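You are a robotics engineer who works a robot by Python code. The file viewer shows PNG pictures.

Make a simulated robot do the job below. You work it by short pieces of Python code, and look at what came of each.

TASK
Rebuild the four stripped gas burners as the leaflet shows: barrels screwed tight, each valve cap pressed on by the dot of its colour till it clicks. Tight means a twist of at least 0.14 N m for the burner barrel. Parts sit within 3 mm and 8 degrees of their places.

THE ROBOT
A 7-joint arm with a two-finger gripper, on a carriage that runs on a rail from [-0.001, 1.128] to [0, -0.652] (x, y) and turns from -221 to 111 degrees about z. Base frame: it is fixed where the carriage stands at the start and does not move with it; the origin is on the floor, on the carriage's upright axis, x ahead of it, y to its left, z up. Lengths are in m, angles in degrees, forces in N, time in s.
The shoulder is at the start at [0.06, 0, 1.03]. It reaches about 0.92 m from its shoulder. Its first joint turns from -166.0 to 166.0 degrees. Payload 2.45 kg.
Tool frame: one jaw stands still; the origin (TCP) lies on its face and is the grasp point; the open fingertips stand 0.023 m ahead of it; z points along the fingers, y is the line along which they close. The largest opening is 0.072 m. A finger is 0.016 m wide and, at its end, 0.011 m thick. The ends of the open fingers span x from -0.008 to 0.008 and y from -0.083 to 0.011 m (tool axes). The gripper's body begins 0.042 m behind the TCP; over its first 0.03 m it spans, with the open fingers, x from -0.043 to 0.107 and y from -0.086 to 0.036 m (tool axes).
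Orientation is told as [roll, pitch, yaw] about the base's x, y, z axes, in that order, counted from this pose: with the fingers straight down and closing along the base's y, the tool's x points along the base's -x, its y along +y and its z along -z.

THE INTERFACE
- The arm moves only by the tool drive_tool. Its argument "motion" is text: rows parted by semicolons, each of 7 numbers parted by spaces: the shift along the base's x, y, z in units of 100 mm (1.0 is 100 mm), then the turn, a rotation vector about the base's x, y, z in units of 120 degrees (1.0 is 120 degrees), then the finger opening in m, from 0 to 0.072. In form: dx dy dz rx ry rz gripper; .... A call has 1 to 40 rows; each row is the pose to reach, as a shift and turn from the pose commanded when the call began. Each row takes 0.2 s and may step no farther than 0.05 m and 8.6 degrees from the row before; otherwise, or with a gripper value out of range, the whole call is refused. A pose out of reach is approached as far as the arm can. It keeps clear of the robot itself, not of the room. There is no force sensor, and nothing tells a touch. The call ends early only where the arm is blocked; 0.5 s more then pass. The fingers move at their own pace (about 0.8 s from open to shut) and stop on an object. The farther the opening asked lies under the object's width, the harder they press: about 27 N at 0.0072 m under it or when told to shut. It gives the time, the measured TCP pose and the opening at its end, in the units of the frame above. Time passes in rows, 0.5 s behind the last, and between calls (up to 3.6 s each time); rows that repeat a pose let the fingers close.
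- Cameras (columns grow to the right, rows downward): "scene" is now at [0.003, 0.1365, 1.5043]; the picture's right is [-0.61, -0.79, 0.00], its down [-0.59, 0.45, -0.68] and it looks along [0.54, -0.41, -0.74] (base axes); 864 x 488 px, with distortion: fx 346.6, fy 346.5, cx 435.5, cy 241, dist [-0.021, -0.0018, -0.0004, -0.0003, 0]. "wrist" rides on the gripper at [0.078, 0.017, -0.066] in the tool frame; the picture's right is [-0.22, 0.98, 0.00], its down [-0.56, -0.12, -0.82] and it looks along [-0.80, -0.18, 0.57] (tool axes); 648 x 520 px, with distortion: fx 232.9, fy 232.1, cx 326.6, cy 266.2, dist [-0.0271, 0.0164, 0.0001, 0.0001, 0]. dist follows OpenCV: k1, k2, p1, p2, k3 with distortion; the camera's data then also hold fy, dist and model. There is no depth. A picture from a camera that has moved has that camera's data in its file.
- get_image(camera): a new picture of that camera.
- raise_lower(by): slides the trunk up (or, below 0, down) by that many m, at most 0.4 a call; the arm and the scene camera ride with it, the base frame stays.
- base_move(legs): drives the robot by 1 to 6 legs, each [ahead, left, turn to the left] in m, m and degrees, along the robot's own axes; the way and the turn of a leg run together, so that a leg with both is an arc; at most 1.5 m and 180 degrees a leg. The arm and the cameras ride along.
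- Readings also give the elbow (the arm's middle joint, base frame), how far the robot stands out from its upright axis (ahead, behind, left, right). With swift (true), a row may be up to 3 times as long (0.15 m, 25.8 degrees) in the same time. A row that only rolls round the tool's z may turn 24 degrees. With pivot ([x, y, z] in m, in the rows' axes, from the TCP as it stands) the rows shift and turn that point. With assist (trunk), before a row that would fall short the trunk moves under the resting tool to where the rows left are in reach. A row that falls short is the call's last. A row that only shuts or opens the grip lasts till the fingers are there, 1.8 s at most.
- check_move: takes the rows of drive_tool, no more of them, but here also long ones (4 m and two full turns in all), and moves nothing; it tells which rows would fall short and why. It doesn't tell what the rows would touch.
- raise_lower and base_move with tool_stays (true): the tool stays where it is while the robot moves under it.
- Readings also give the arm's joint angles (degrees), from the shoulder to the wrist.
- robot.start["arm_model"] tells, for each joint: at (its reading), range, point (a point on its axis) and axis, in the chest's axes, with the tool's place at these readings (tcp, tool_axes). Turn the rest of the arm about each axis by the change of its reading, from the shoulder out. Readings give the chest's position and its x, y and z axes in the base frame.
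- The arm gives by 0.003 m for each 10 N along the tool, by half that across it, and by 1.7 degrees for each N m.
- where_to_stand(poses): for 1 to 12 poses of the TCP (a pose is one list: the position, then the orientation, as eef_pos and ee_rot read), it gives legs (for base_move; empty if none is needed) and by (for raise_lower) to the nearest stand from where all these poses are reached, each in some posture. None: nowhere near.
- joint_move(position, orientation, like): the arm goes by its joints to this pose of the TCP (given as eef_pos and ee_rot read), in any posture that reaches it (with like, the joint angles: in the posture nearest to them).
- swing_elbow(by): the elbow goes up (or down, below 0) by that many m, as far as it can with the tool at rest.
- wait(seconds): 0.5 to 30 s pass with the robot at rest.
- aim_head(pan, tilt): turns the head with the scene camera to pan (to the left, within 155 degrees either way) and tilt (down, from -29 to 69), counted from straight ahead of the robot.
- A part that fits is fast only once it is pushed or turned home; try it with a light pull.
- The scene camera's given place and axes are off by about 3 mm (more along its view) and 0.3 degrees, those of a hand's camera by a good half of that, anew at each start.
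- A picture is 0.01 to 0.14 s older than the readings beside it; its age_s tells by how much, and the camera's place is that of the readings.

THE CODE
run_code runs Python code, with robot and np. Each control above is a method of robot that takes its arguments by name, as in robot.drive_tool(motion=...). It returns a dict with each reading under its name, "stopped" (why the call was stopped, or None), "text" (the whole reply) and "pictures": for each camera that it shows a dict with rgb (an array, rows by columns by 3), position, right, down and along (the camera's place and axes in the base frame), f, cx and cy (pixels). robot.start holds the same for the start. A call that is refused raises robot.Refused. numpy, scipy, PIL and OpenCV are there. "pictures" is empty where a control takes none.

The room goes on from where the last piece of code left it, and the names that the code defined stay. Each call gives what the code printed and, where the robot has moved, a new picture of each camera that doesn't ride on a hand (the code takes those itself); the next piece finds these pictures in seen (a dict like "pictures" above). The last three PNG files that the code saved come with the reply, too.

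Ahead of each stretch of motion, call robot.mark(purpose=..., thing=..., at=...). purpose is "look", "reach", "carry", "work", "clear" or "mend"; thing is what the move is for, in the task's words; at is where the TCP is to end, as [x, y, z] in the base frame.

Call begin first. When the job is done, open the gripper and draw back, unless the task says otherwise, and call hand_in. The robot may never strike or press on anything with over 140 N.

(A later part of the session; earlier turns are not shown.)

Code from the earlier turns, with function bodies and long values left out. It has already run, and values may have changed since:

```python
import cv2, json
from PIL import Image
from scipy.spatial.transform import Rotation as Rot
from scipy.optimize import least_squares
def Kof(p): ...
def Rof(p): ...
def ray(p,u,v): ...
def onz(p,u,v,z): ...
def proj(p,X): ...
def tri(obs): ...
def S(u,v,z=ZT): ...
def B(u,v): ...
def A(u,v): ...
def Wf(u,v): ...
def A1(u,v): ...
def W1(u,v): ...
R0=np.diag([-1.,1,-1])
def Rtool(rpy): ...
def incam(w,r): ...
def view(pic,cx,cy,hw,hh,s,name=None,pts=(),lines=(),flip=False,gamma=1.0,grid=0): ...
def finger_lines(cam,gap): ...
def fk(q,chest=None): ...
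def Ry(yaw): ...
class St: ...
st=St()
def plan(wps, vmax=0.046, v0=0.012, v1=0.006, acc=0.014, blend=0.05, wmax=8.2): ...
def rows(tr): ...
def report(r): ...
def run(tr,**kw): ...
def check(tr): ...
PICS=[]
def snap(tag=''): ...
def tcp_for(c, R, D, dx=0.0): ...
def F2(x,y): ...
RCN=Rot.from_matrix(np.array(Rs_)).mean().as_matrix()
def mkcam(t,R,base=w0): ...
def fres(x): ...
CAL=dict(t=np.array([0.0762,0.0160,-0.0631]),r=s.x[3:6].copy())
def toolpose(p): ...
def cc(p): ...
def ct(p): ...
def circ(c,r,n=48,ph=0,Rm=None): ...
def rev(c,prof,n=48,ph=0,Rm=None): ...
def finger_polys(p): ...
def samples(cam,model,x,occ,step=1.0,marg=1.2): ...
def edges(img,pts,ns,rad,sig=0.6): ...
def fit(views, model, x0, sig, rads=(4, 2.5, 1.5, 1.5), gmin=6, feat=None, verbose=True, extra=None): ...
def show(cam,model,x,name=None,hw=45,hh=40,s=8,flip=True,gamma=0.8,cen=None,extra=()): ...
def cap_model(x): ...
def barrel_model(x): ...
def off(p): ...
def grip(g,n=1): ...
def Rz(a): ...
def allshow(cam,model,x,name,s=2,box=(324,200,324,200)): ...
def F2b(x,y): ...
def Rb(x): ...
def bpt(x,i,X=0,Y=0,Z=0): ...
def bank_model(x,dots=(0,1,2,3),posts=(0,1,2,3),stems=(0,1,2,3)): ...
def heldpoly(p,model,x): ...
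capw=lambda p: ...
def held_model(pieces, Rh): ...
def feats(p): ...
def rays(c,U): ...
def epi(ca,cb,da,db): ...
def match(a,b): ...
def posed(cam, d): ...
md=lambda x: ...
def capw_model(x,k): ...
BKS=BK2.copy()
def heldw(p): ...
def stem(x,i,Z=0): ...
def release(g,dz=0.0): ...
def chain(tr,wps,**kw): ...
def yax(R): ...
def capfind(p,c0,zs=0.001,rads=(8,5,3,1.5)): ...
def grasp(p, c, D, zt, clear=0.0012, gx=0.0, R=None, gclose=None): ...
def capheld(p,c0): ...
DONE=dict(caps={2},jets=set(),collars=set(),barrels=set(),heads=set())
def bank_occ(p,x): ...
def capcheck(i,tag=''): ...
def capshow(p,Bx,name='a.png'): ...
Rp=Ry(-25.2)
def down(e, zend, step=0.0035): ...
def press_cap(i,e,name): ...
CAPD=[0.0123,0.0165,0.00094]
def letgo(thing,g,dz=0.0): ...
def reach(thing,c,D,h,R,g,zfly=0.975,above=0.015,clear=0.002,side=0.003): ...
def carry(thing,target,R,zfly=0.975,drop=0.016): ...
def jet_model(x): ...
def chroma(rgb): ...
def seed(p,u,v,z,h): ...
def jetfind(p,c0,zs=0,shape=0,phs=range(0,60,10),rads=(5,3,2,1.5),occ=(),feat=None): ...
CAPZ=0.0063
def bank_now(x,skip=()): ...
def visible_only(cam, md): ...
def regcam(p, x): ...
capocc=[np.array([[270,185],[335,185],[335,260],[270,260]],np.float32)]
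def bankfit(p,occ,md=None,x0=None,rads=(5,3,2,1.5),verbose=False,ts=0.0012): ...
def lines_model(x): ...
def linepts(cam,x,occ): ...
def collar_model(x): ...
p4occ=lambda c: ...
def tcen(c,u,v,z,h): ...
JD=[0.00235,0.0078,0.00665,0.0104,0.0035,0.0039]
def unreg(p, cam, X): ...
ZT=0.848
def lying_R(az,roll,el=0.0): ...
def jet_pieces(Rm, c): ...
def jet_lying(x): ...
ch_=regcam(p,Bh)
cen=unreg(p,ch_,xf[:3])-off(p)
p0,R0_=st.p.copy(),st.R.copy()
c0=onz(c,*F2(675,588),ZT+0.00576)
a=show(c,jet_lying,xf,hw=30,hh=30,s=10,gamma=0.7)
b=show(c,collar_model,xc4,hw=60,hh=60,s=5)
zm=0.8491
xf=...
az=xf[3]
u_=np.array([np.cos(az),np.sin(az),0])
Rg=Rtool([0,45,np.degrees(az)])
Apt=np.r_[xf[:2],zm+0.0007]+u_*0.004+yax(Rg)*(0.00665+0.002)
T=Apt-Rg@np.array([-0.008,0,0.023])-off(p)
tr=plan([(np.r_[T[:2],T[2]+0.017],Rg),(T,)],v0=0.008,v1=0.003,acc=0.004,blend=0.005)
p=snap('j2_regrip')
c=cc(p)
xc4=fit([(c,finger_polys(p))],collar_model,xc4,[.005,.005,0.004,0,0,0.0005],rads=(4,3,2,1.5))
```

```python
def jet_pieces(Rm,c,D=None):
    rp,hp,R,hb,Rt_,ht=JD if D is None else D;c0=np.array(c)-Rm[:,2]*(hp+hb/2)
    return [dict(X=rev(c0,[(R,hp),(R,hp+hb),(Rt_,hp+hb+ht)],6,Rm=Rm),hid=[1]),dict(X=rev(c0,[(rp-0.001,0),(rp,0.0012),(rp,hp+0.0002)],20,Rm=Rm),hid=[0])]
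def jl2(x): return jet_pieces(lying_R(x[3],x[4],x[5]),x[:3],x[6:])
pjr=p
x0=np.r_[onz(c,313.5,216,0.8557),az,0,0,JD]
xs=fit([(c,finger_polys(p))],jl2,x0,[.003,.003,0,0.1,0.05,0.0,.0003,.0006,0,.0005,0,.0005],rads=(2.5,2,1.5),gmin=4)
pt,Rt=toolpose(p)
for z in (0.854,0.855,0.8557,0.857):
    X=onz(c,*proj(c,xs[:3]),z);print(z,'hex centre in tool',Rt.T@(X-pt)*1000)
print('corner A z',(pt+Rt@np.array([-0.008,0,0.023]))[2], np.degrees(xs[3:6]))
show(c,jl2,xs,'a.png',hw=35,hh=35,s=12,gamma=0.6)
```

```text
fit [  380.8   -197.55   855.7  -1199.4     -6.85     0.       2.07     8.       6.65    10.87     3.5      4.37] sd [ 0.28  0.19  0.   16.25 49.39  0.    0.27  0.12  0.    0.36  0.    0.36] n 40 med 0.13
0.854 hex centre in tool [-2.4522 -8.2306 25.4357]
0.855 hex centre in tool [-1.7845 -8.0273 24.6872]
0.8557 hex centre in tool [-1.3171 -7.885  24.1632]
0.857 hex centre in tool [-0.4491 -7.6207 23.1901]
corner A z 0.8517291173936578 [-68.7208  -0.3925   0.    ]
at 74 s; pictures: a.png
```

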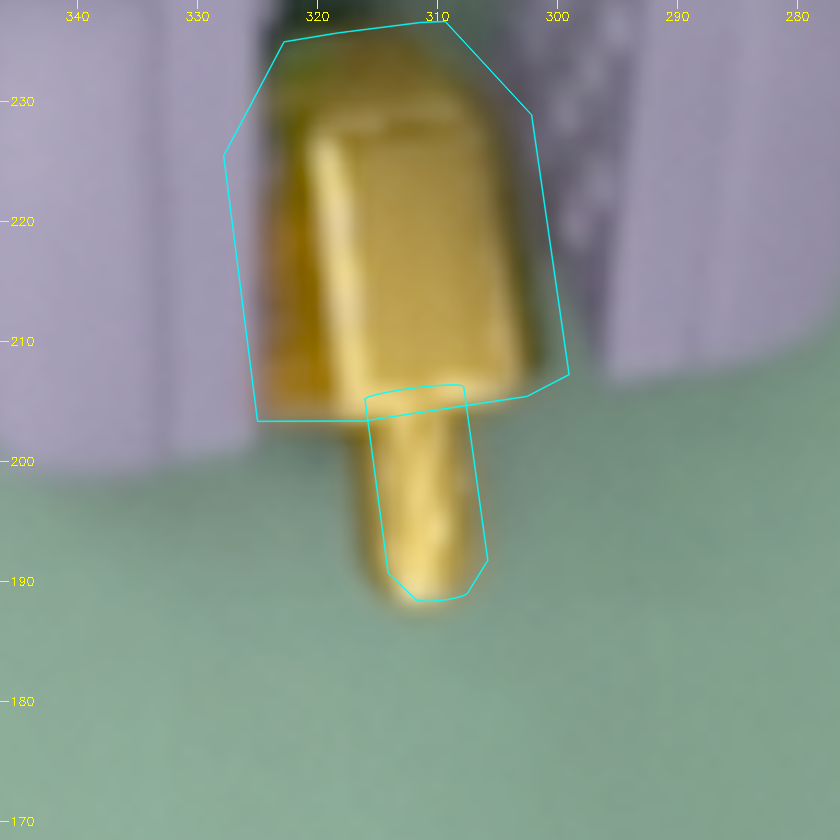

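```python
CAL_old=dict(t=CAL['t'].copy(),r=CAL['r'].copy())
def fres(x):
    t=x[:3];R=Rot.from_rotvec(x[3:6]).as_matrix()@RCN;c=mkcam(t,R);hw,zt,ztop,dl=x[6:10];g=np.array([0.04,0.0724,0.0237,0.0126,0.022,0.014])+x[10:]+dl
    X=[[hw,dl,zt],[hw,-g[0],zt],[-hw,-g[0],zt],[hw,-g[0],ztop],[-hw,-g[0],ztop],[hw,-g[1],zt],[-hw,-g[1],zt],[hw,-g[2],zt],[hw,-g[3],zt],[hw,-g[4],zt],[hw,-g[5],zt]]
    U=[[325.7,201.4],[244.8,216.0],[258.2,236.3],[215,317.5],[237,332],[190.3,226.1],[207.8,243.4],[275.8,211],[296.2,206.3],[278,210],[293,207.2]]
    e=(proj(c,X)-U).ravel()/0.35
    e2=(proj(c,[[hw,dl,-0.003],[hw,dl,-0.02]])[:,0]-[325.6,325.5])/0.3
    return np.r_[e,e2,(x[3:6]-CAL_old['r'])/np.radians(0.08),(hw-0.008)/0.0005,(zt-0.023)/0.0004,x[10:]/0.00025,(t-[0.078,0.017,-0.066])/0.003]
s=least_squares(fres,np.r_[0.078,0.017,-0.066,CAL['r'],0.008,0.023,-0.03,0.001,np.zeros(6)],x_scale=1e-3)
print(s.x*1000,np.round(s.fun,1),np.sqrt(np.diag(np.linalg.inv(s.jac.T@s.jac)))*1000,sep='\n')
```

```text
[ 79.03    17.1243 -65.98     0.5595  -2.155    0.4694   7.7145  22.9998 -32.1182   1.0753   0.191   -0.0468  -0.2797  -0.0393   0.0327   0.1425]
[-0.2  0.1 -0.4 -0.1 -0.  -1.   1.   1.2 -0.3 -1.1 -0.4 -0.5  0.4  2.  -1.1 -1.7  0.1  1.1  0.1 -0.2  0.4  0.1 -0.   0.2 -0.3  0.3  0.7 -0.6 -0.   0.8 -0.2
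 -1.1 -0.2  0.1  0.6  0.3  0.   0. ]
[0.479  0.2296 0.6642 1.3505 1.3115 1.1561 0.0905 0.3966 0.5214 0.1209 0.148  0.2302 0.1705 0.1809 0.1712 0.1788]
at 74 s; pictures: none, as the robot has not moved
```

```python
CAL['t']=np.array([0.0786,0.0171,-0.066]);CAL['r']=s.x[3:6].copy()
def finger_polys(p):
    c=ct(p);g=p['gap'];out=[]
    for y0,sg in((0,1),(-g,-1)):
        X=[[x,y0+sg*y,z] for x in(-.0078,.008) for y,z in((0.0006,.0232),(.012,.0232),(.016,0.012),(.0165,0),(.0195,-.04),(0.0006,-.04))]
        out.append(cv2.convexHull(proj(c,X).astype(np.float32))[:,0])
    out.append(np.array([[0,350],[240,330],[400,320],[425,335],[455,470],[455,519],[0,519]],np.float32))
    return out
BKS[:3]+=Rp@(CAL['t']-CAL_old['t']);res_=[]
for q in PICS:
    if q['tag']=='' and q['cmd'][0][1]>-0.1:
        y=q['cmd'][0][1];DONE['caps']={2} if 0.05<y<0.1 else ({1,2} if y<-0.05 else {1,2,3})
        res_.append(bankfit(q,finger_polys(q)+capocc))
DONE['caps']={0,1,2,3}
res_=np.array(res_);print(res_.mean(0)[[0,1,2,3,19,20]]*1000,res_.std(0)[:3]*1000)
BKS[:4]=res_.mean(0)[:4];ZT=BKS[2]-0.024;ZB=0.8590
c=cc(pjr);pt,Rt=toolpose(pjr)
xc4=fit([(c,finger_polys(pjr))],collar_model,np.r_[xc4[:3]+Rt@(CAL['t']-CAL_old['t']),xc4[3:]],[.005,.005,0.004,0,0,0.0005],rads=(3,2,1.5))
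zA=(pt+Rt@np.array([-0.0078,0,0.023]))[2];print('corner A',zA)
X=onz(c,314.6,216,zA+0.00576);hc=Rt.T@(X-pt);print('hex centre in tool',hc*1000)
Rh=Rt.T@lying_R(np.radians(-67.9),0,0);print(Rh)
```

```text
bank [552.4    5.75 873.08] yaw -25.07 tilt [-0.06  0.02] n 863 med 0.13
bank [553.26   3.93 873.51] yaw -25.07 tilt [-0.03  0.03] n 828 med 0.13
bank [553.83   4.86 873.72] yaw -25.15 tilt [-0.13  0.06] n 808 med 0.13
bank [553.53   5.03 873.71] yaw -25.23 tilt [-0.01  0.17] n 816 med 0.13
bank [553.41   5.2  874.44] yaw -25.14 tilt [0.04 0.04] n 1151 med 0.13
bank [553.42   5.09 874.62] yaw -25.10 tilt [0.04 0.09] n 1178 med 0.13
bank [553.27   5.39 875.27] yaw -25.02 tilt [0.04 0.05] n 1206 med 0.13
bank [553.32   5.45 875.41] yaw -25.00 tilt [0.05 0.03] n 1211 med 0.13
bank [553.25   5.08 875.26] yaw -25.23 tilt [-0.05  0.07] n 1064 med 0.13
bank [555.23   3.67 875.78] yaw -25.22 tilt [-0.    0.02] n 947 med 0.14
bank [553.74   3.74 875.22] yaw -25.18 tilt [-0.13  0.16] n 938 med 0.13
bank [553.77   3.75 875.61] yaw -25.19 tilt [-0.01  0.07] n 935 med 0.14
bank [553.42   4.25 875.56] yaw -25.14 tilt [-0.03 -0.03] n 1038 med 0.13
bank [554.93   4.01 875.06] yaw -25.22 tilt [-0.06  0.02] n 1028 med 0.13
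bank [554.71   4.23 873.73] yaw -25.16 tilt [ 0.   -0.03] n 1032 med 0.13
bank [554.67   4.18 873.83] yaw -25.16 tilt [-0.02  0.  ] n 1034 med 0.15
[ 553.7602    4.6002  874.6122 -438.8167   -0.3777    0.8306] [0.7268 0.6759 0.8623]
fit [ 535.22 -223.13  853.57   15.4    25.     12.38] sd [0.17 0.05 0.2  0.   0.   0.06] n 179 med 0.12
corner A 0.8518710979017657
hex centre in tool [-0.1952 -6.3536 22.5394]
[[-0.0042  0.7099 -0.7043]
 [ 0.9999 -0.0058 -0.0118]
 [-0.0125 -0.7043 -0.7098]]
at 74 s; pictures: none, as the robot has not moved
```

```python
def align(R,u_t,n=np.array([0,0,1.])):
    a=R@u_t;v=np.cross(a,n);s_=np.linalg.norm(v)
    return R if s_<1e-9 else Rot.from_rotvec(v/s_*np.arctan2(s_,a@n)).as_matrix()@R
held=dict(R=Rh,c=hc-Rh[:,2]*(0.008+0.0053))
Rj=align(Rtool([0,-45,-25.2]),Rh[:,2]);print(Rot.from_matrix(Rj@R0.T).as_euler('xyz',degrees=True))
def post(x,i,Z=None): return bpt(x,i,Z=x[12] if Z is None else Z)
T=post(BKS,0)+[0,0,0.009]-Rj@held['c']
robot.mark(purpose='carry',thing='jet',at=(T-[0,0,0.015]).round(3).tolist())
tr=plan([(st.p+[0,0,0.11],),(np.r_[T[:2],0.985],Rj),(T,)],blend=0.04,v1=0.004,acc=0.011)
check(tr)
r=run(tr)
p=snap('jet_p0')
view(p,324,260,324,260,2,'b.png',flip=True)
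view(p,312,205,45,45,11,'a.png',flip=True,gamma=0.8,grid=10)
```

```text
[ -0.9523 -44.772  -24.5279]
18 rows: every row is in reach
t 77.7 stop None cmd [0.593  0.126  0.9484] err mm [ 2.   0.8 -0.5] deg [0.08 0.26 0.09] gap 0.0126 q [-55.6, 55.2, -13.2, 70.7, -59.0, 59.1, 85.3] chest [0.0, -0.2997, 1.0296]
at 78 s; pictures: scene, b.png, a.png
```

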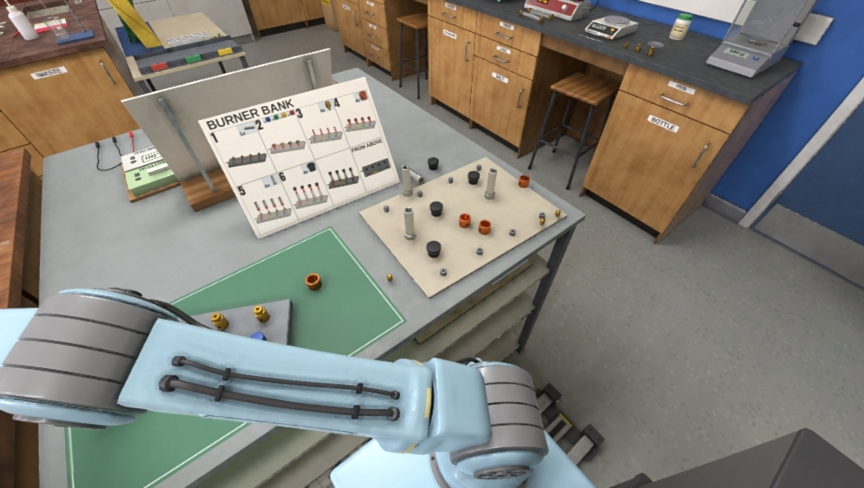

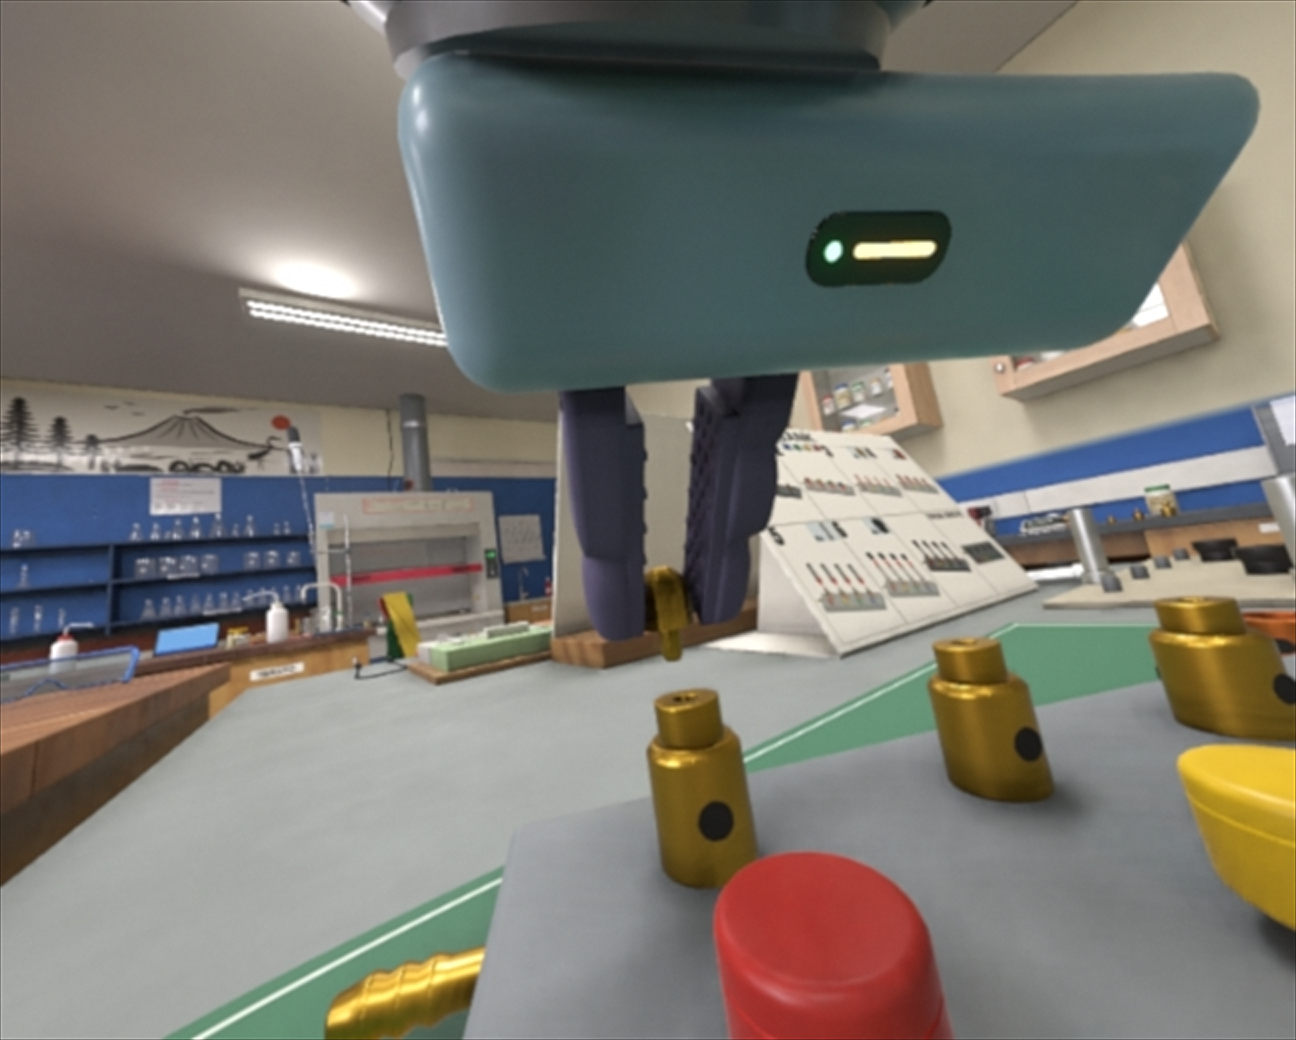

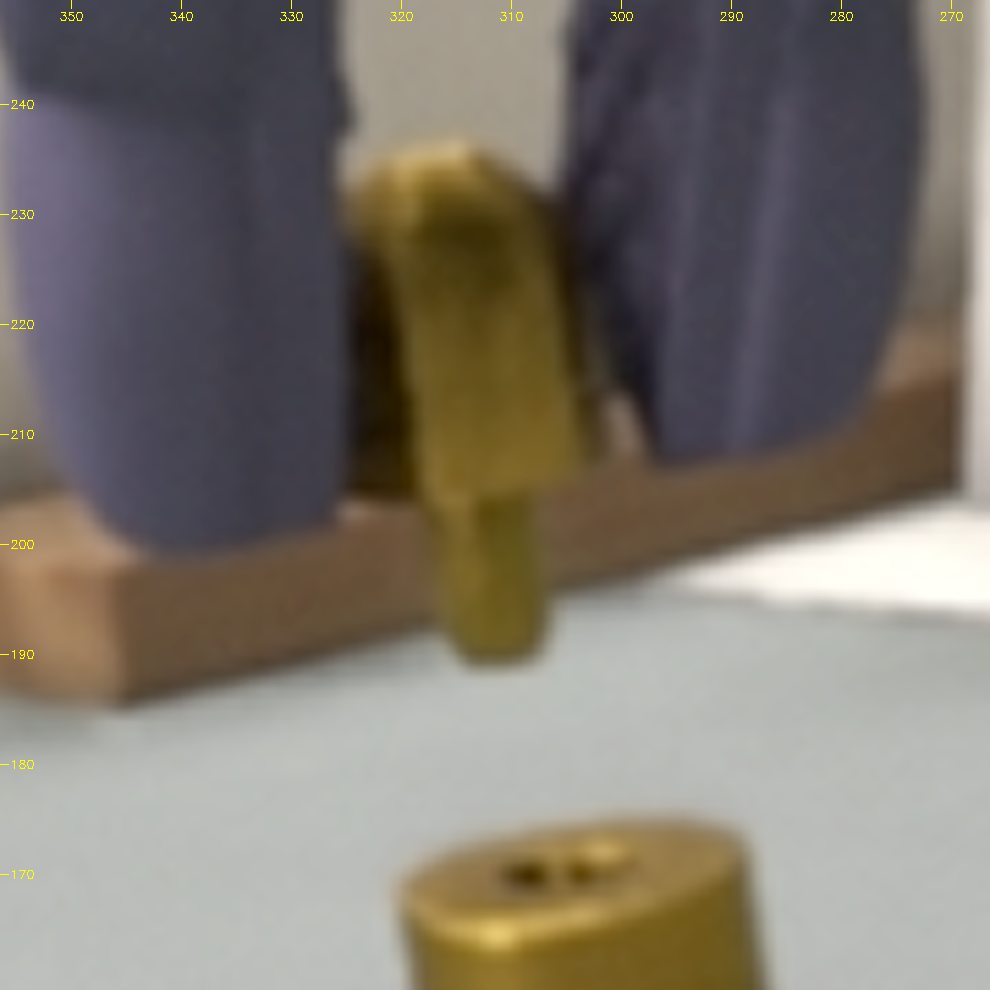

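```python
JD=[0.0024,0.008,0.00665,0.0105,0.0033,0.004]
def jet_held(x):  # x[:3] pin end in tool frame, x[3:5] tilts, x[5] roll
    Rm=held['R']@Rot.from_rotvec([x[3],x[4],0]).as_matrix()@Rz(x[5])
    return jet_pieces(Rm,x[:3]+Rm[:,2]*(JD[1]+JD[3]/2))
p=snap('jet_p0b');t_=ct(p)
dirr=(held['c']-CAL['t']);d0=np.linalg.norm(dirr)
xh=fit([(t_,finger_polys(p))],jet_held,np.r_[held['c'],0,0,0],[.002,.002,.002,0.0,0.0,0],rads=(2,1.5),gmin=5,extra=lambda x:(np.linalg.norm(x[:3]-CAL['t'])-d0)/0.00005)
print(held['c']*1000)
held['c']=xh[:3]
def heldocc(p,md,x): return samples(ct(p),md,x,[])[1]
Bx=bankfit(p,finger_polys(p)+heldocc(p,jet_held,xh))
e=heldw(p)-post(Bx,0);print('pin end - hole',e*1000)
a=show(t_,jet_held,xh,hw=30,hh=45,s=10,cen=(312,200),extra=[(np.vstack([q,q[:1]]),(255,0,0)) for q in samples(cc(p),visible_only(cc(p),bank_now),Bx,[])[1]])
b=allshow(cc(p),visible_only(cc(p),bank_now),Bx,'b.png',s=3,box=(200,130,200,130))
Image.fromarray(a).save('a.png')
```

```text
fit [ 9.11 -6.15 31.94  0.    0.    0.  ] sd [0.05 0.06 0.05 0.   0.   0.  ] n 69 med 0.26
[ 9.1718 -6.1967 31.98  ]
bank [553.8    4.65 873.75] yaw -25.22 tilt [-0.01  0.21] n 1075 med 0.25
pin end - hole [1.9031 0.5771 9.0964]
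at 78 s; pictures: b.png, a.png
```

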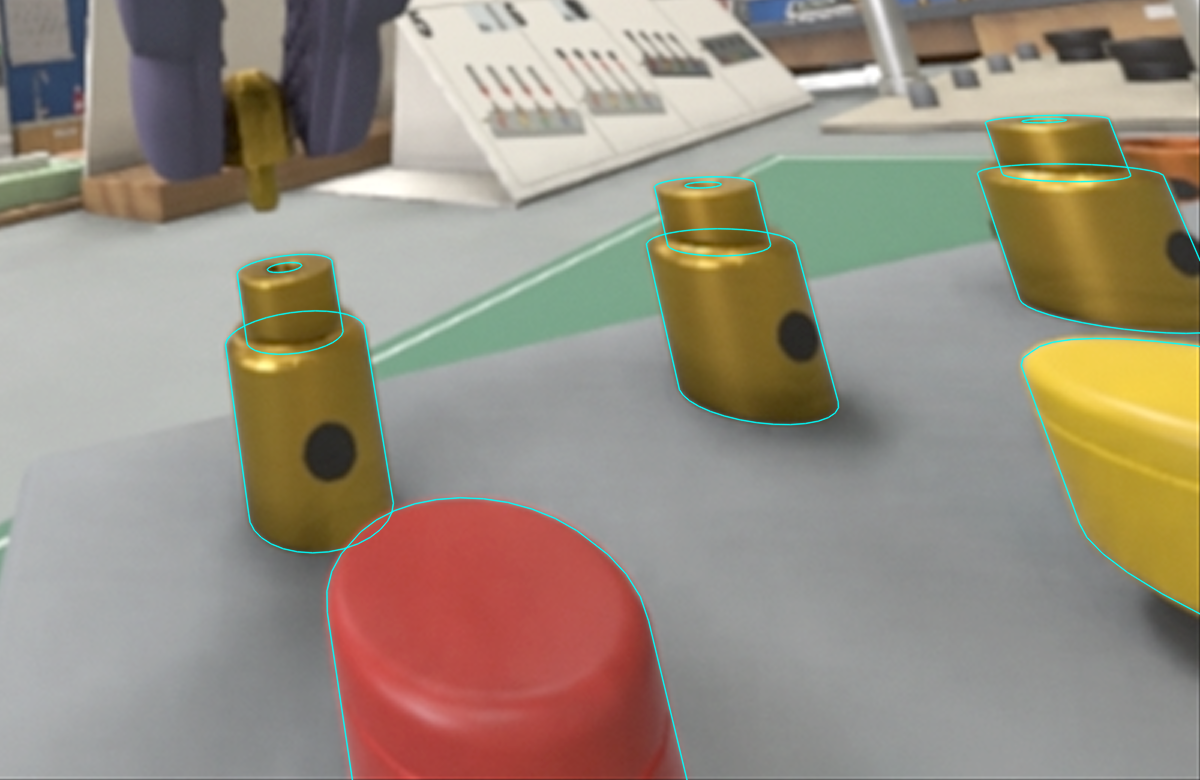

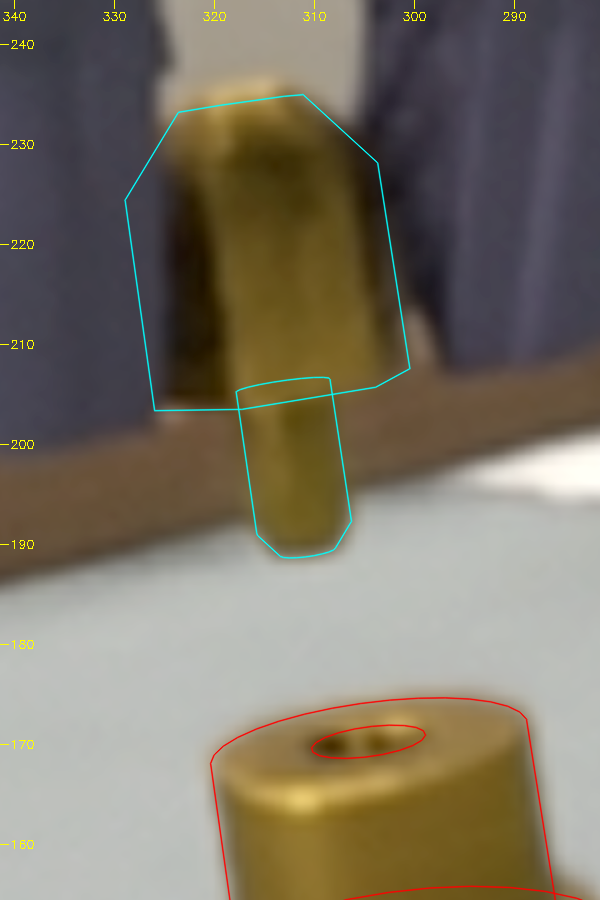

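```python
def nocaps(x):
    out=bank_now(x)
    for q in out:
        if len(q['X'])==96 and not q.get('own'): q['skip']=True
    return out
occ=finger_polys(p)+heldocc(p,jet_held,xh)
B2=bankfit(p,occ,nocaps);e2=heldw(p)-post(B2,0);print('pin end - hole',e2*1000)
for i in (0,1):
    xx=fit([(cc(p),finger_polys(p))],cap_model,np.r_[stem(B2,i,CAPZ),CAPD],[0.0005,0.0005,0,.0005,.001,0.0005],rads=(2,1.5));print((xx[:3]-stem(B2,i))*1000)
e=(e+e2)/2
r=run(down(e,0.0012))
def jetcheck(i,md=nocaps):
    p=snap('jet');xh=np.r_[held['c'],0,0,0]
    Bx=bankfit(p,finger_polys(p)+heldocc(p,jet_held,xh),md);e=heldw(p)-post(Bx,i);print('pin end - hole',np.round(e*1000,2))
    t_=ct(p);a=show(t_,jet_held,xh,hw=30,hh=40,s=10,cen=(312,205),extra=[(np.vstack([q,q[:1]]),(255,0,0)) for q in samples(cc(p),visible_only(cc(p),bank_now),Bx,[])[1]])
    Image.fromarray(np.hstack([a,view(p,312,205,30,40,10,flip=True,gamma=0.8)])).save('a.png')
    return p,Bx,e
p,Bx,e=jetcheck(0)
```

```text
bank [553.83   4.72 873.77] yaw -25.06 tilt [-0.07 -0.04] n 693 med 0.13
pin end - hole [2.3275 0.3281 8.9758]
fit [554.24 137.25 879.9   12.25  16.57   0.58] sd [0.31 0.34 0.   0.09 0.31 0.07] n 249 med 0.2
[0.2309 0.1401 6.3   ]
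fit [519.99  64.02 879.97  12.79  16.61   0.99] sd [0.24 0.15 0.   0.26 0.12 0.11] n 165 med 0.13
[-0.1279 -0.6222  6.3   ]
t 78.6 stop None cmd [0.5909 0.1255 0.9406] err mm [ 1.7 -1.6 -0.4] deg [ 0.02  0.29 -0.08] gap 0.0126 q [-55.8, 55.4, -13.4, 71.8, -59.2, 58.1, 86.8] chest [0.0001, -0.2997, 1.0296]
bank [553.16   3.71 873.81] yaw -25.16 tilt [-0.03  0.15] n 649 med 0.24
pin end - hole [-0.6  -0.84  1.62]
at 79 s; pictures: scene, a.png
```

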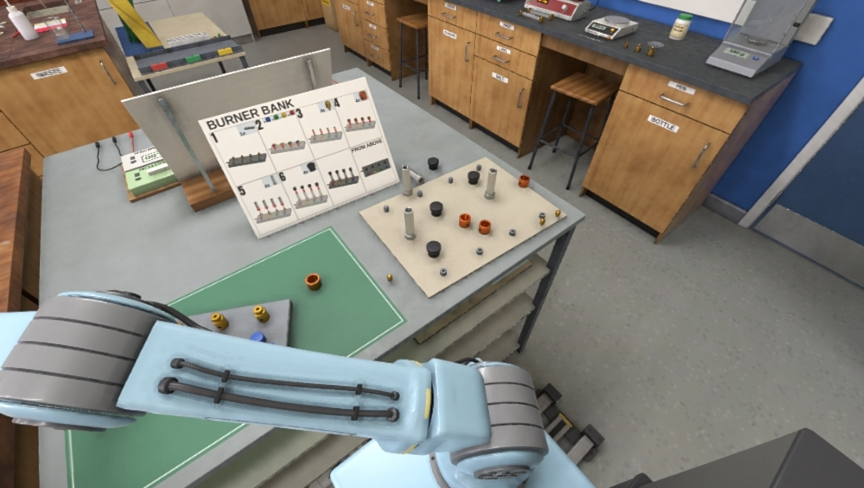

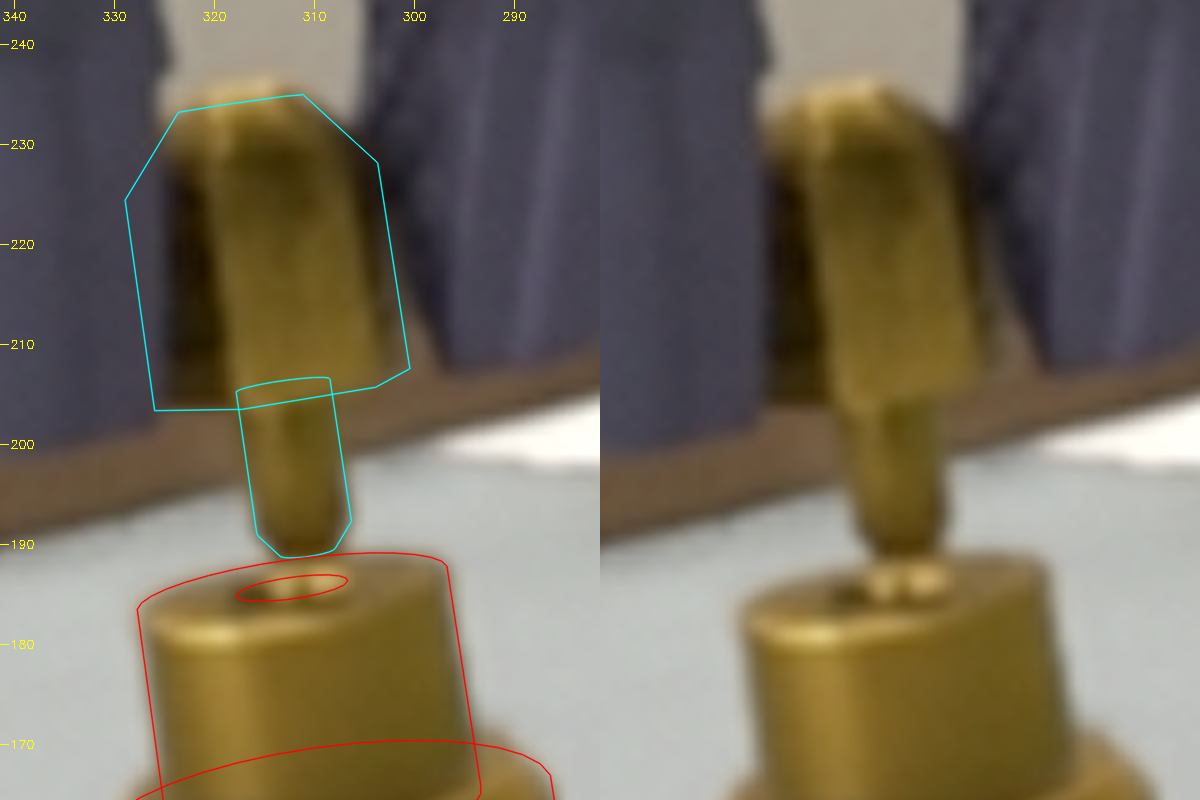

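```python
def bankfit(p,occ,md=None,x0=None,rads=(4,2.5,1.5),verbose=False,ts=0.0015):
    sg=np.zeros(21);sg[:4]=[.003,.003,.003,.005];sg[19:]=ts
    x0=(BKS if x0 is None else x0).copy();x0[19:]=0;m=visible_only(cc(p),md or bank_now)
    x=fit([(cc(p),occ)],m,x0,sg,rads=rads,verbose=verbose)
    for k in range(2):
        x1=x.copy();x1[19:]*=0.5
        x=fit([(cc(p),occ)],m,x1,sg,rads=(1.5,1.2),verbose=verbose)
    print('bank',np.round(x[:3]*1000,2),'yaw %.2f'%np.degrees(x[3]),'tilt',np.round(np.degrees(x[19:]),2),'n',fit.n,'med %.2f'%fit.med)
    return x
p,Bx,e=jetcheck(0)
allshow(cc(p),visible_only(cc(p),nocaps),Bx,'b.png',s=3,box=(200,130,200,130))
```

```text
bank [553.15   3.73 873.78] yaw -25.15 tilt [-0.    0.21] n 630 med 0.19
pin end - hole [-0.59 -0.85  1.65]
at 79 s; pictures: a.png, b.png
```

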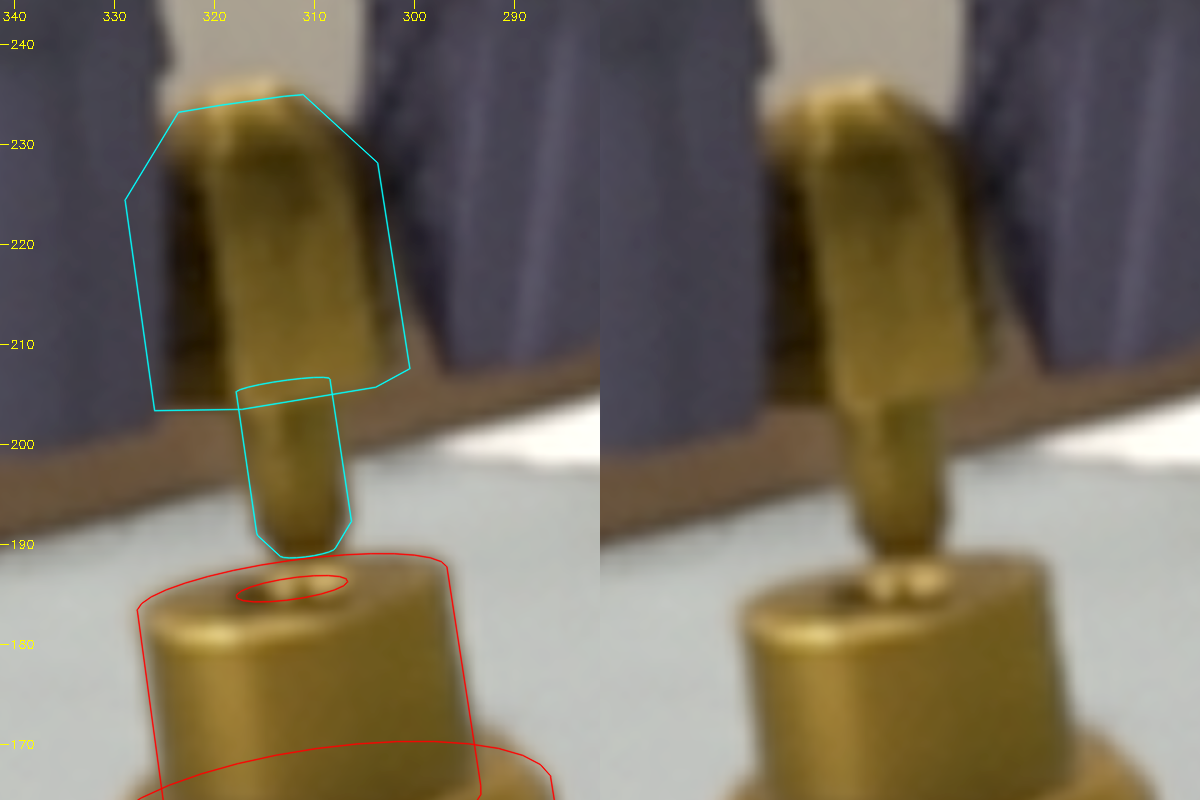

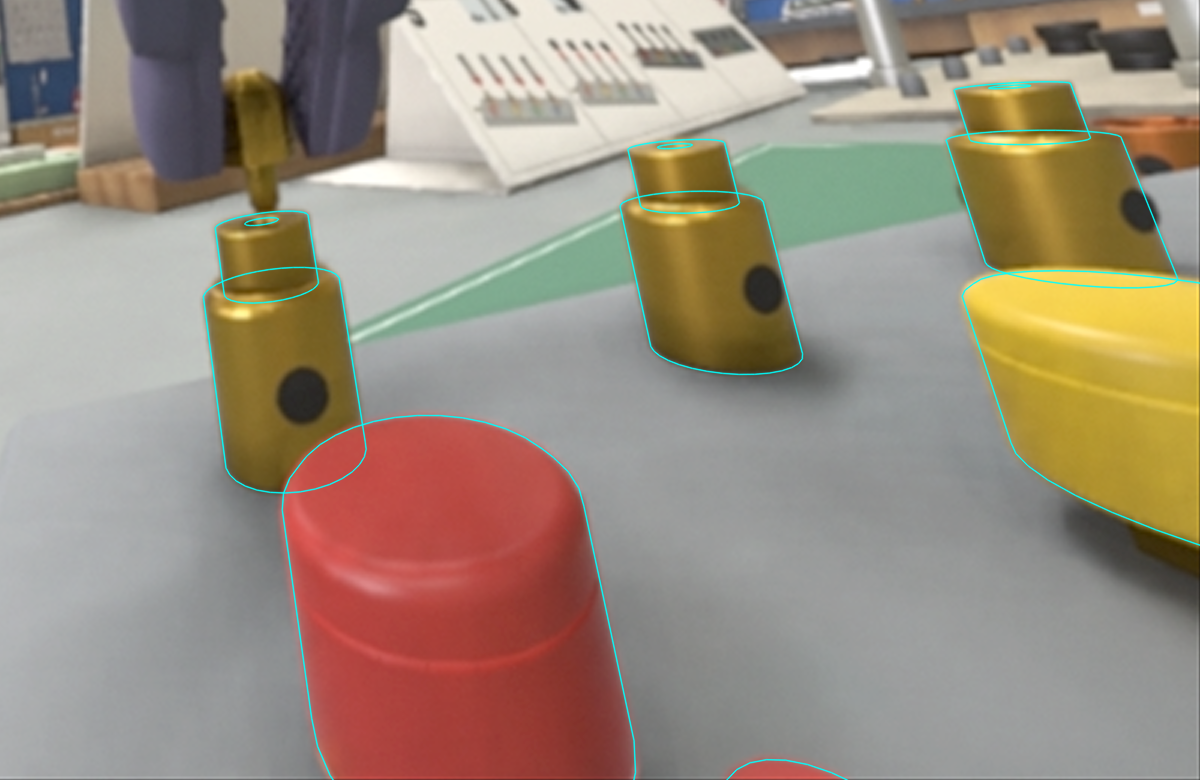

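```python
e_=e*[0.8,0.8,1]
r=run([(st.p+[-e_[0],-e_[1],z],st.R,st.g) for z in(-0.0006,-0.0025,-0.0046)])
p,Bx,e=jetcheck(0)
```

```text
t 79.5 stop None cmd [0.5914 0.1262 0.936 ] err mm [ 2.  -0.3  3.1] deg [-0.    0.08  0.09] gap 0.0126 q [-56.0, 55.8, -13.6, 71.5, -59.3, 58.1, 87.0] chest [-0.0002, -0.2999, 1.0297]
bank [553.71   2.89 874.47] yaw -25.35 tilt [-0.01 -0.06] n 636 med 0.18
pin end - hole [-0.75  0.56 -0.12]
at 80 s; pictures: scene, a.png
```

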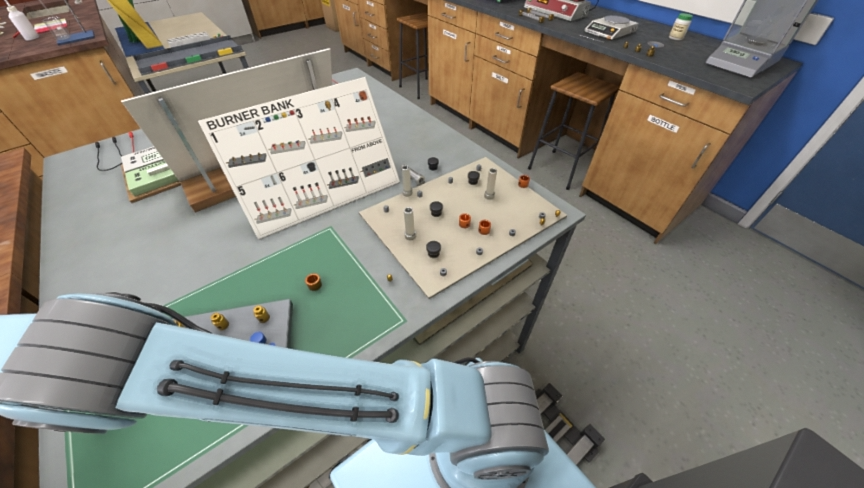

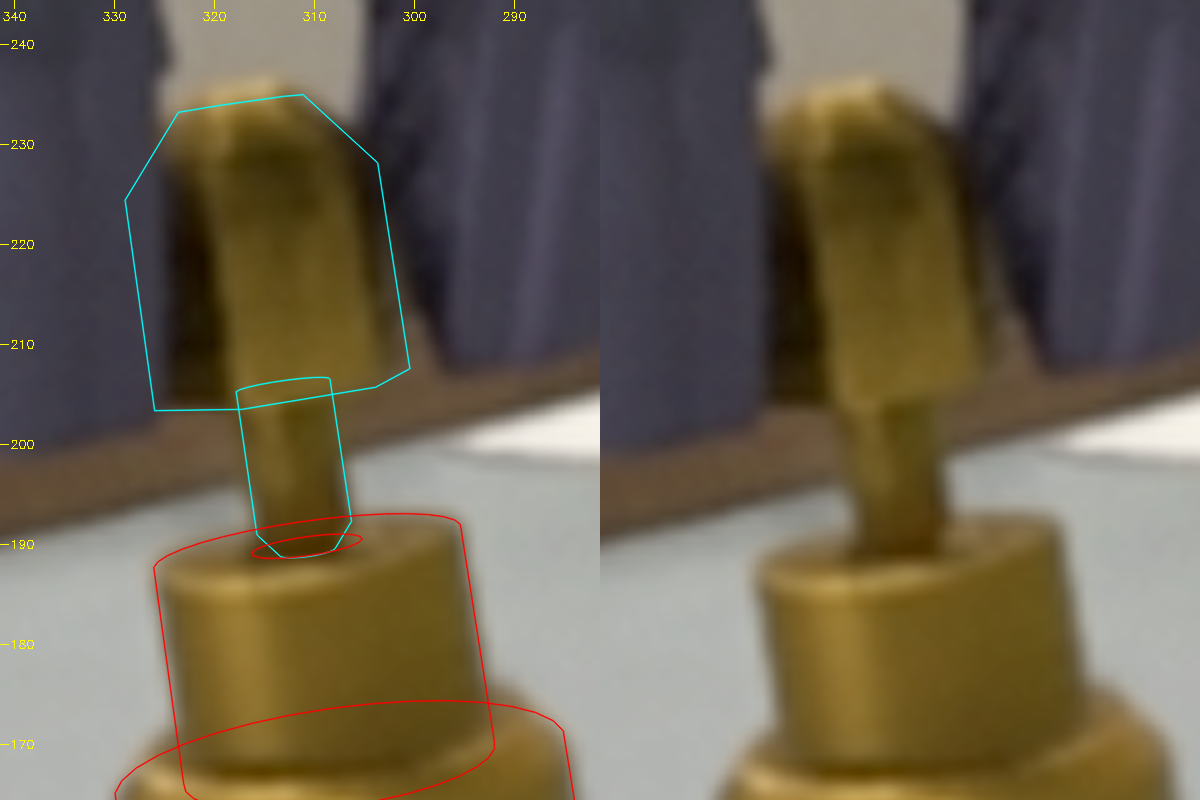

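```python
Xb,Yb=Rb(BKS)[:,0],Rb(BKS)[:,1]
p0=st.p.copy()
r=run([(p0+Xb*a-Yb*0.0002+[0,0,0.0016],st.R,st.g) for a in(0.0003,0.0007,0.0011,0.0015)])
p,Bx,e=jetcheck(0);print(e@Xb*1000,e@Yb*1000)
```

```text
t 80.5 stop None cmd [0.5927 0.1254 0.9376] err mm [1.  0.3 1.6] deg [ 0.02 -0.04  0.16] gap 0.0126 q [-56.0, 55.8, -13.5, 71.5, -59.2, 58.1, 86.9] chest [-0.0002, -0.2997, 1.0296]
bank [553.74   2.83 874.43] yaw -25.33 tilt [0.03 0.04] n 633 med 0.18
pin end - hole [-0.6   0.49 -0.12]
-0.7569427639667858 0.19119694029551285
at 81 s; pictures: scene, a.png
```

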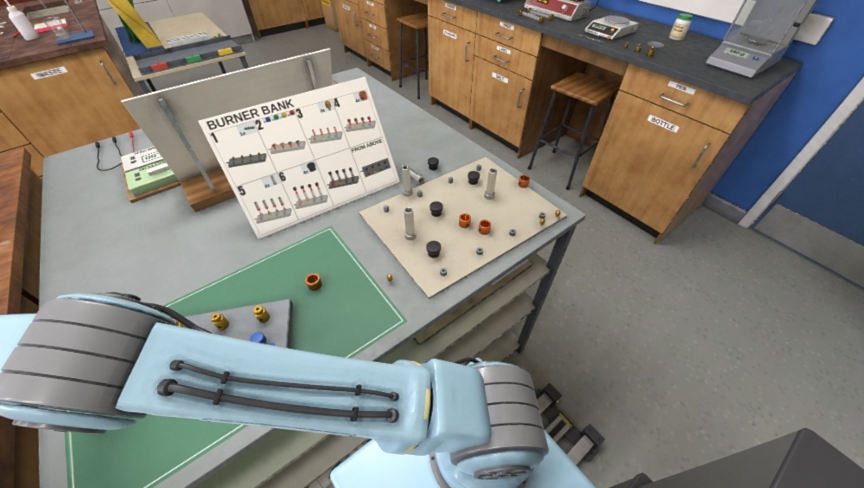

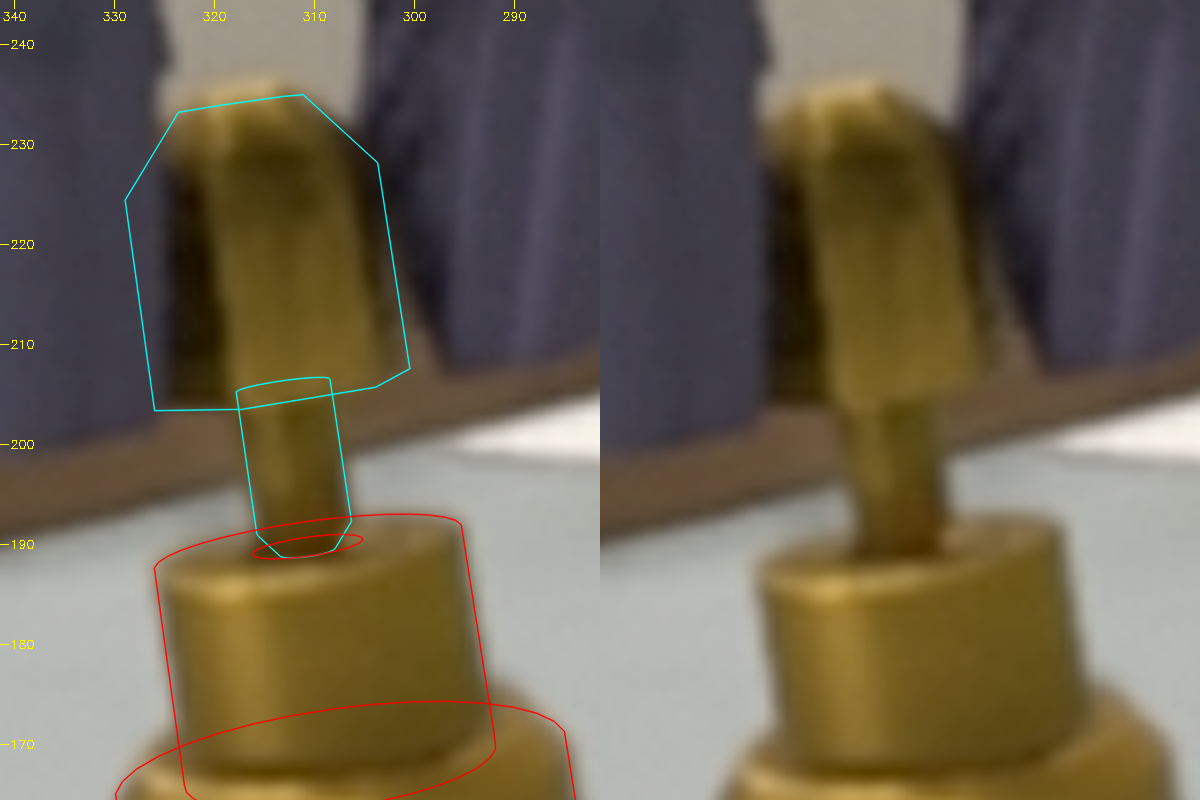

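```python
r=run([(st.p-Xb*0.0004+[0,0,0.0021],st.R,st.g)])
p,Bx,e=jetcheck(0);print(e@Xb*1000,e@Yb*1000)
```

```text
t 81.1 stop None cmd [0.5923 0.1255 0.9397] err mm [ 1.2 -0.4  1.2] deg [-0.07  0.11 -0.08] gap 0.0126 q [-55.8, 55.6, -13.5, 71.5, -59.1, 58.2, 86.5] chest [-0.0001, -0.2998, 1.0295]
bank [553.52   3.87 874.38] yaw -25.18 tilt [0.02 0.11] n 636 med 0.18
pin end - hole [ 0.63 -0.57  1.15]
0.8152832524921607 -0.2505667642395864
at 81 s; pictures: scene, a.png
```

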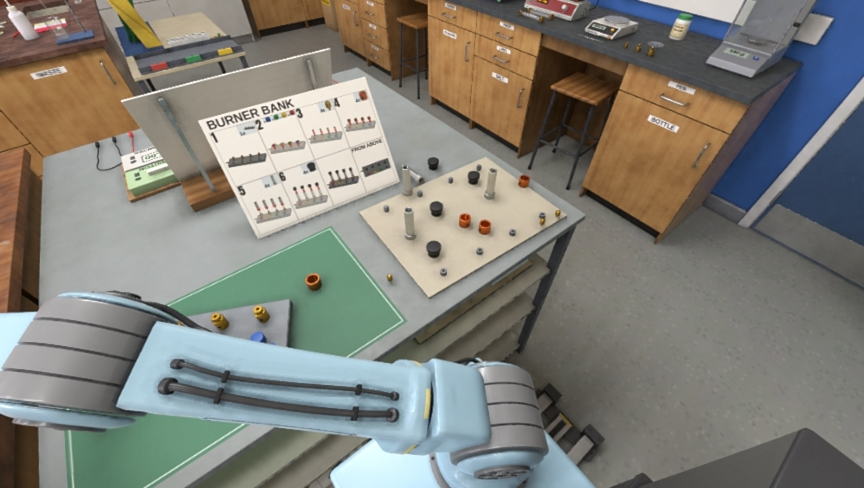

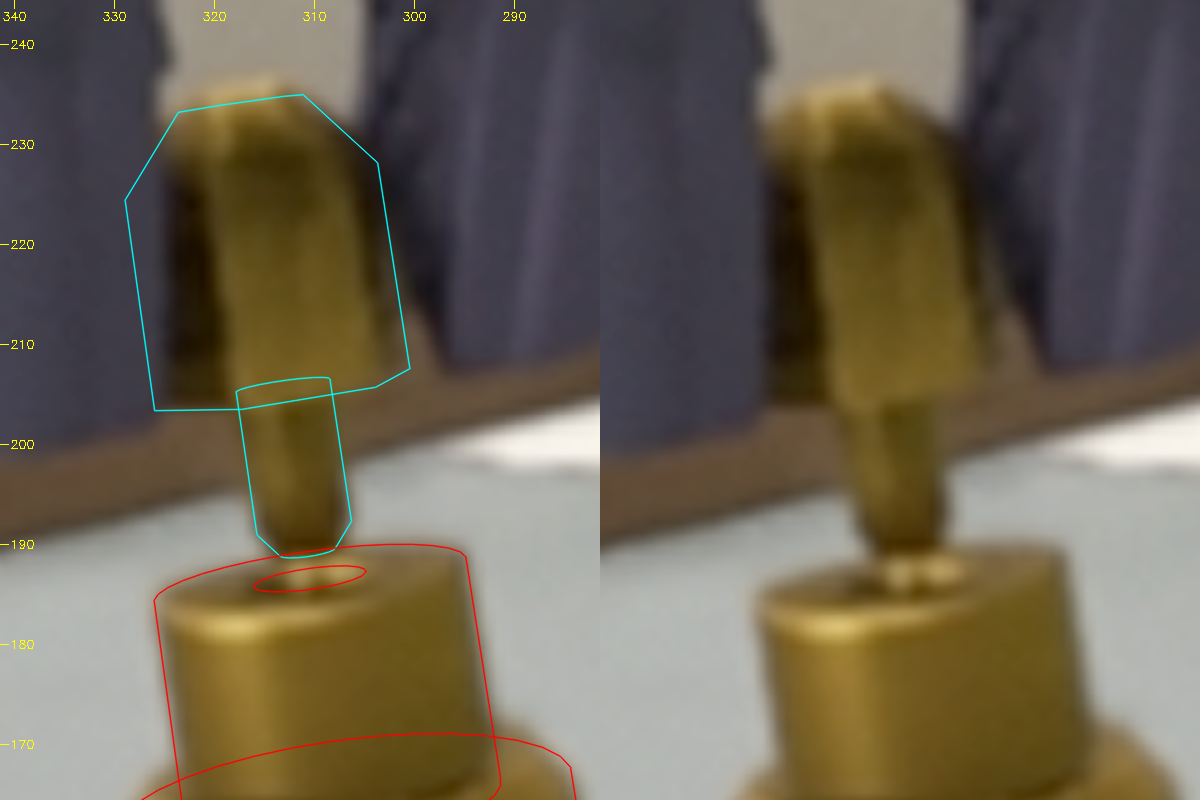

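```python
r=run([(st.p+[0,0,z],st.R,st.g) for z in(-0.001,-0.002,-0.0032)])
p,Bx,e=jetcheck(0);print(e@Xb*1000,e@Yb*1000)
```

```text
t 81.9 stop None cmd [0.5923 0.1255 0.9365] err mm [1.5 0.1 2.5] deg [-0.08 -0.1  -0.11] gap 0.0126 q [-56.0, 55.8, -13.6, 71.5, -59.3, 58.0, 87.0] chest [-0.0002, -0.2999, 1.0297]
bank [553.69   4.2  873.44] yaw -25.29 tilt [-0.    0.14] n 634 med 0.18
pin end - hole [ 0.   -0.03 -0.11]
0.013436023391909888 -0.02457352488401343
at 82 s; pictures: scene, a.png
```

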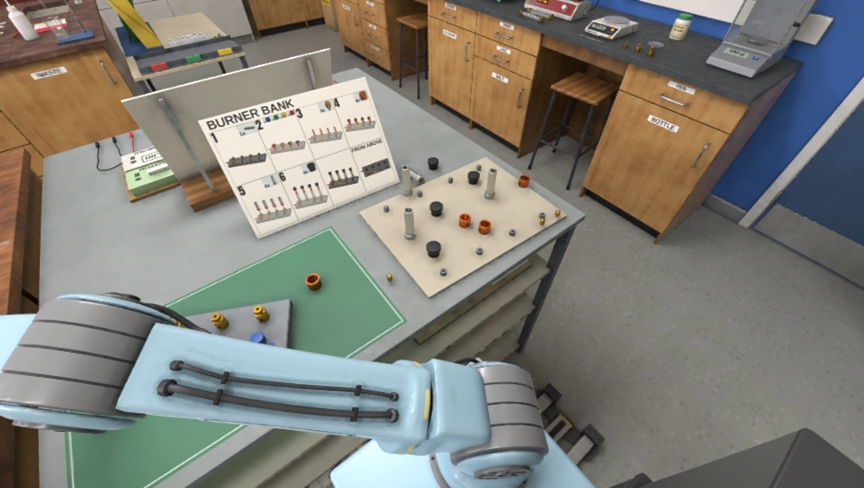

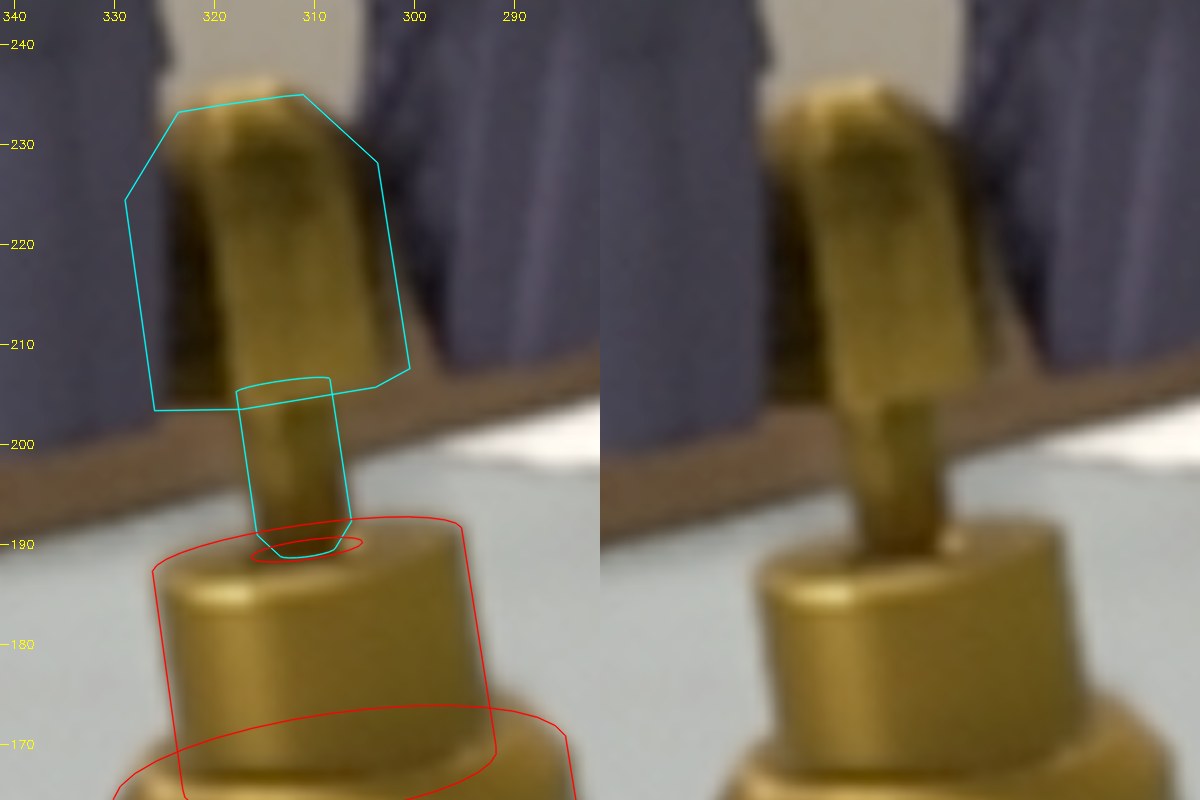

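```python
dray=Rj@(held['c']-CAL['t']);dray[2]=0;dray/=np.linalg.norm(dray);dlat=np.array([-dray[1],dray[0],0])
def peck(d,lat=0.0,up=0.0032):
    p0=st.p.copy();s_=dray*d+dlat*lat
    return run([(p0+[0,0,up],st.R,st.g)]+[(p0+s_+[0,0,z],st.R,st.g) for z in(up,up-0.001,up-0.002,0)])
r=peck(0.001)
p,Bx,e=jetcheck(0);print(e@dray*1000,e@dlat*1000)
```

```text
t 83.3 stop None cmd [0.5931 0.125  0.9365] err mm [ 1.2 -0.8 -0.6] deg [-0.    0.08  0.09] gap 0.0126 q [-55.8, 56.0, -13.6, 71.6, -59.1, 57.7, 87.1] chest [0.0001, -0.2996, 1.0296]
bank [553.96   4.09 873.22] yaw -25.22 tilt [-0.06  0.07] n 637 med 0.17
pin end - hole [ 1.18 -1.07 -2.66]
1.588826685183232 -0.1594428337738074
at 83 s; pictures: scene, a.png
```

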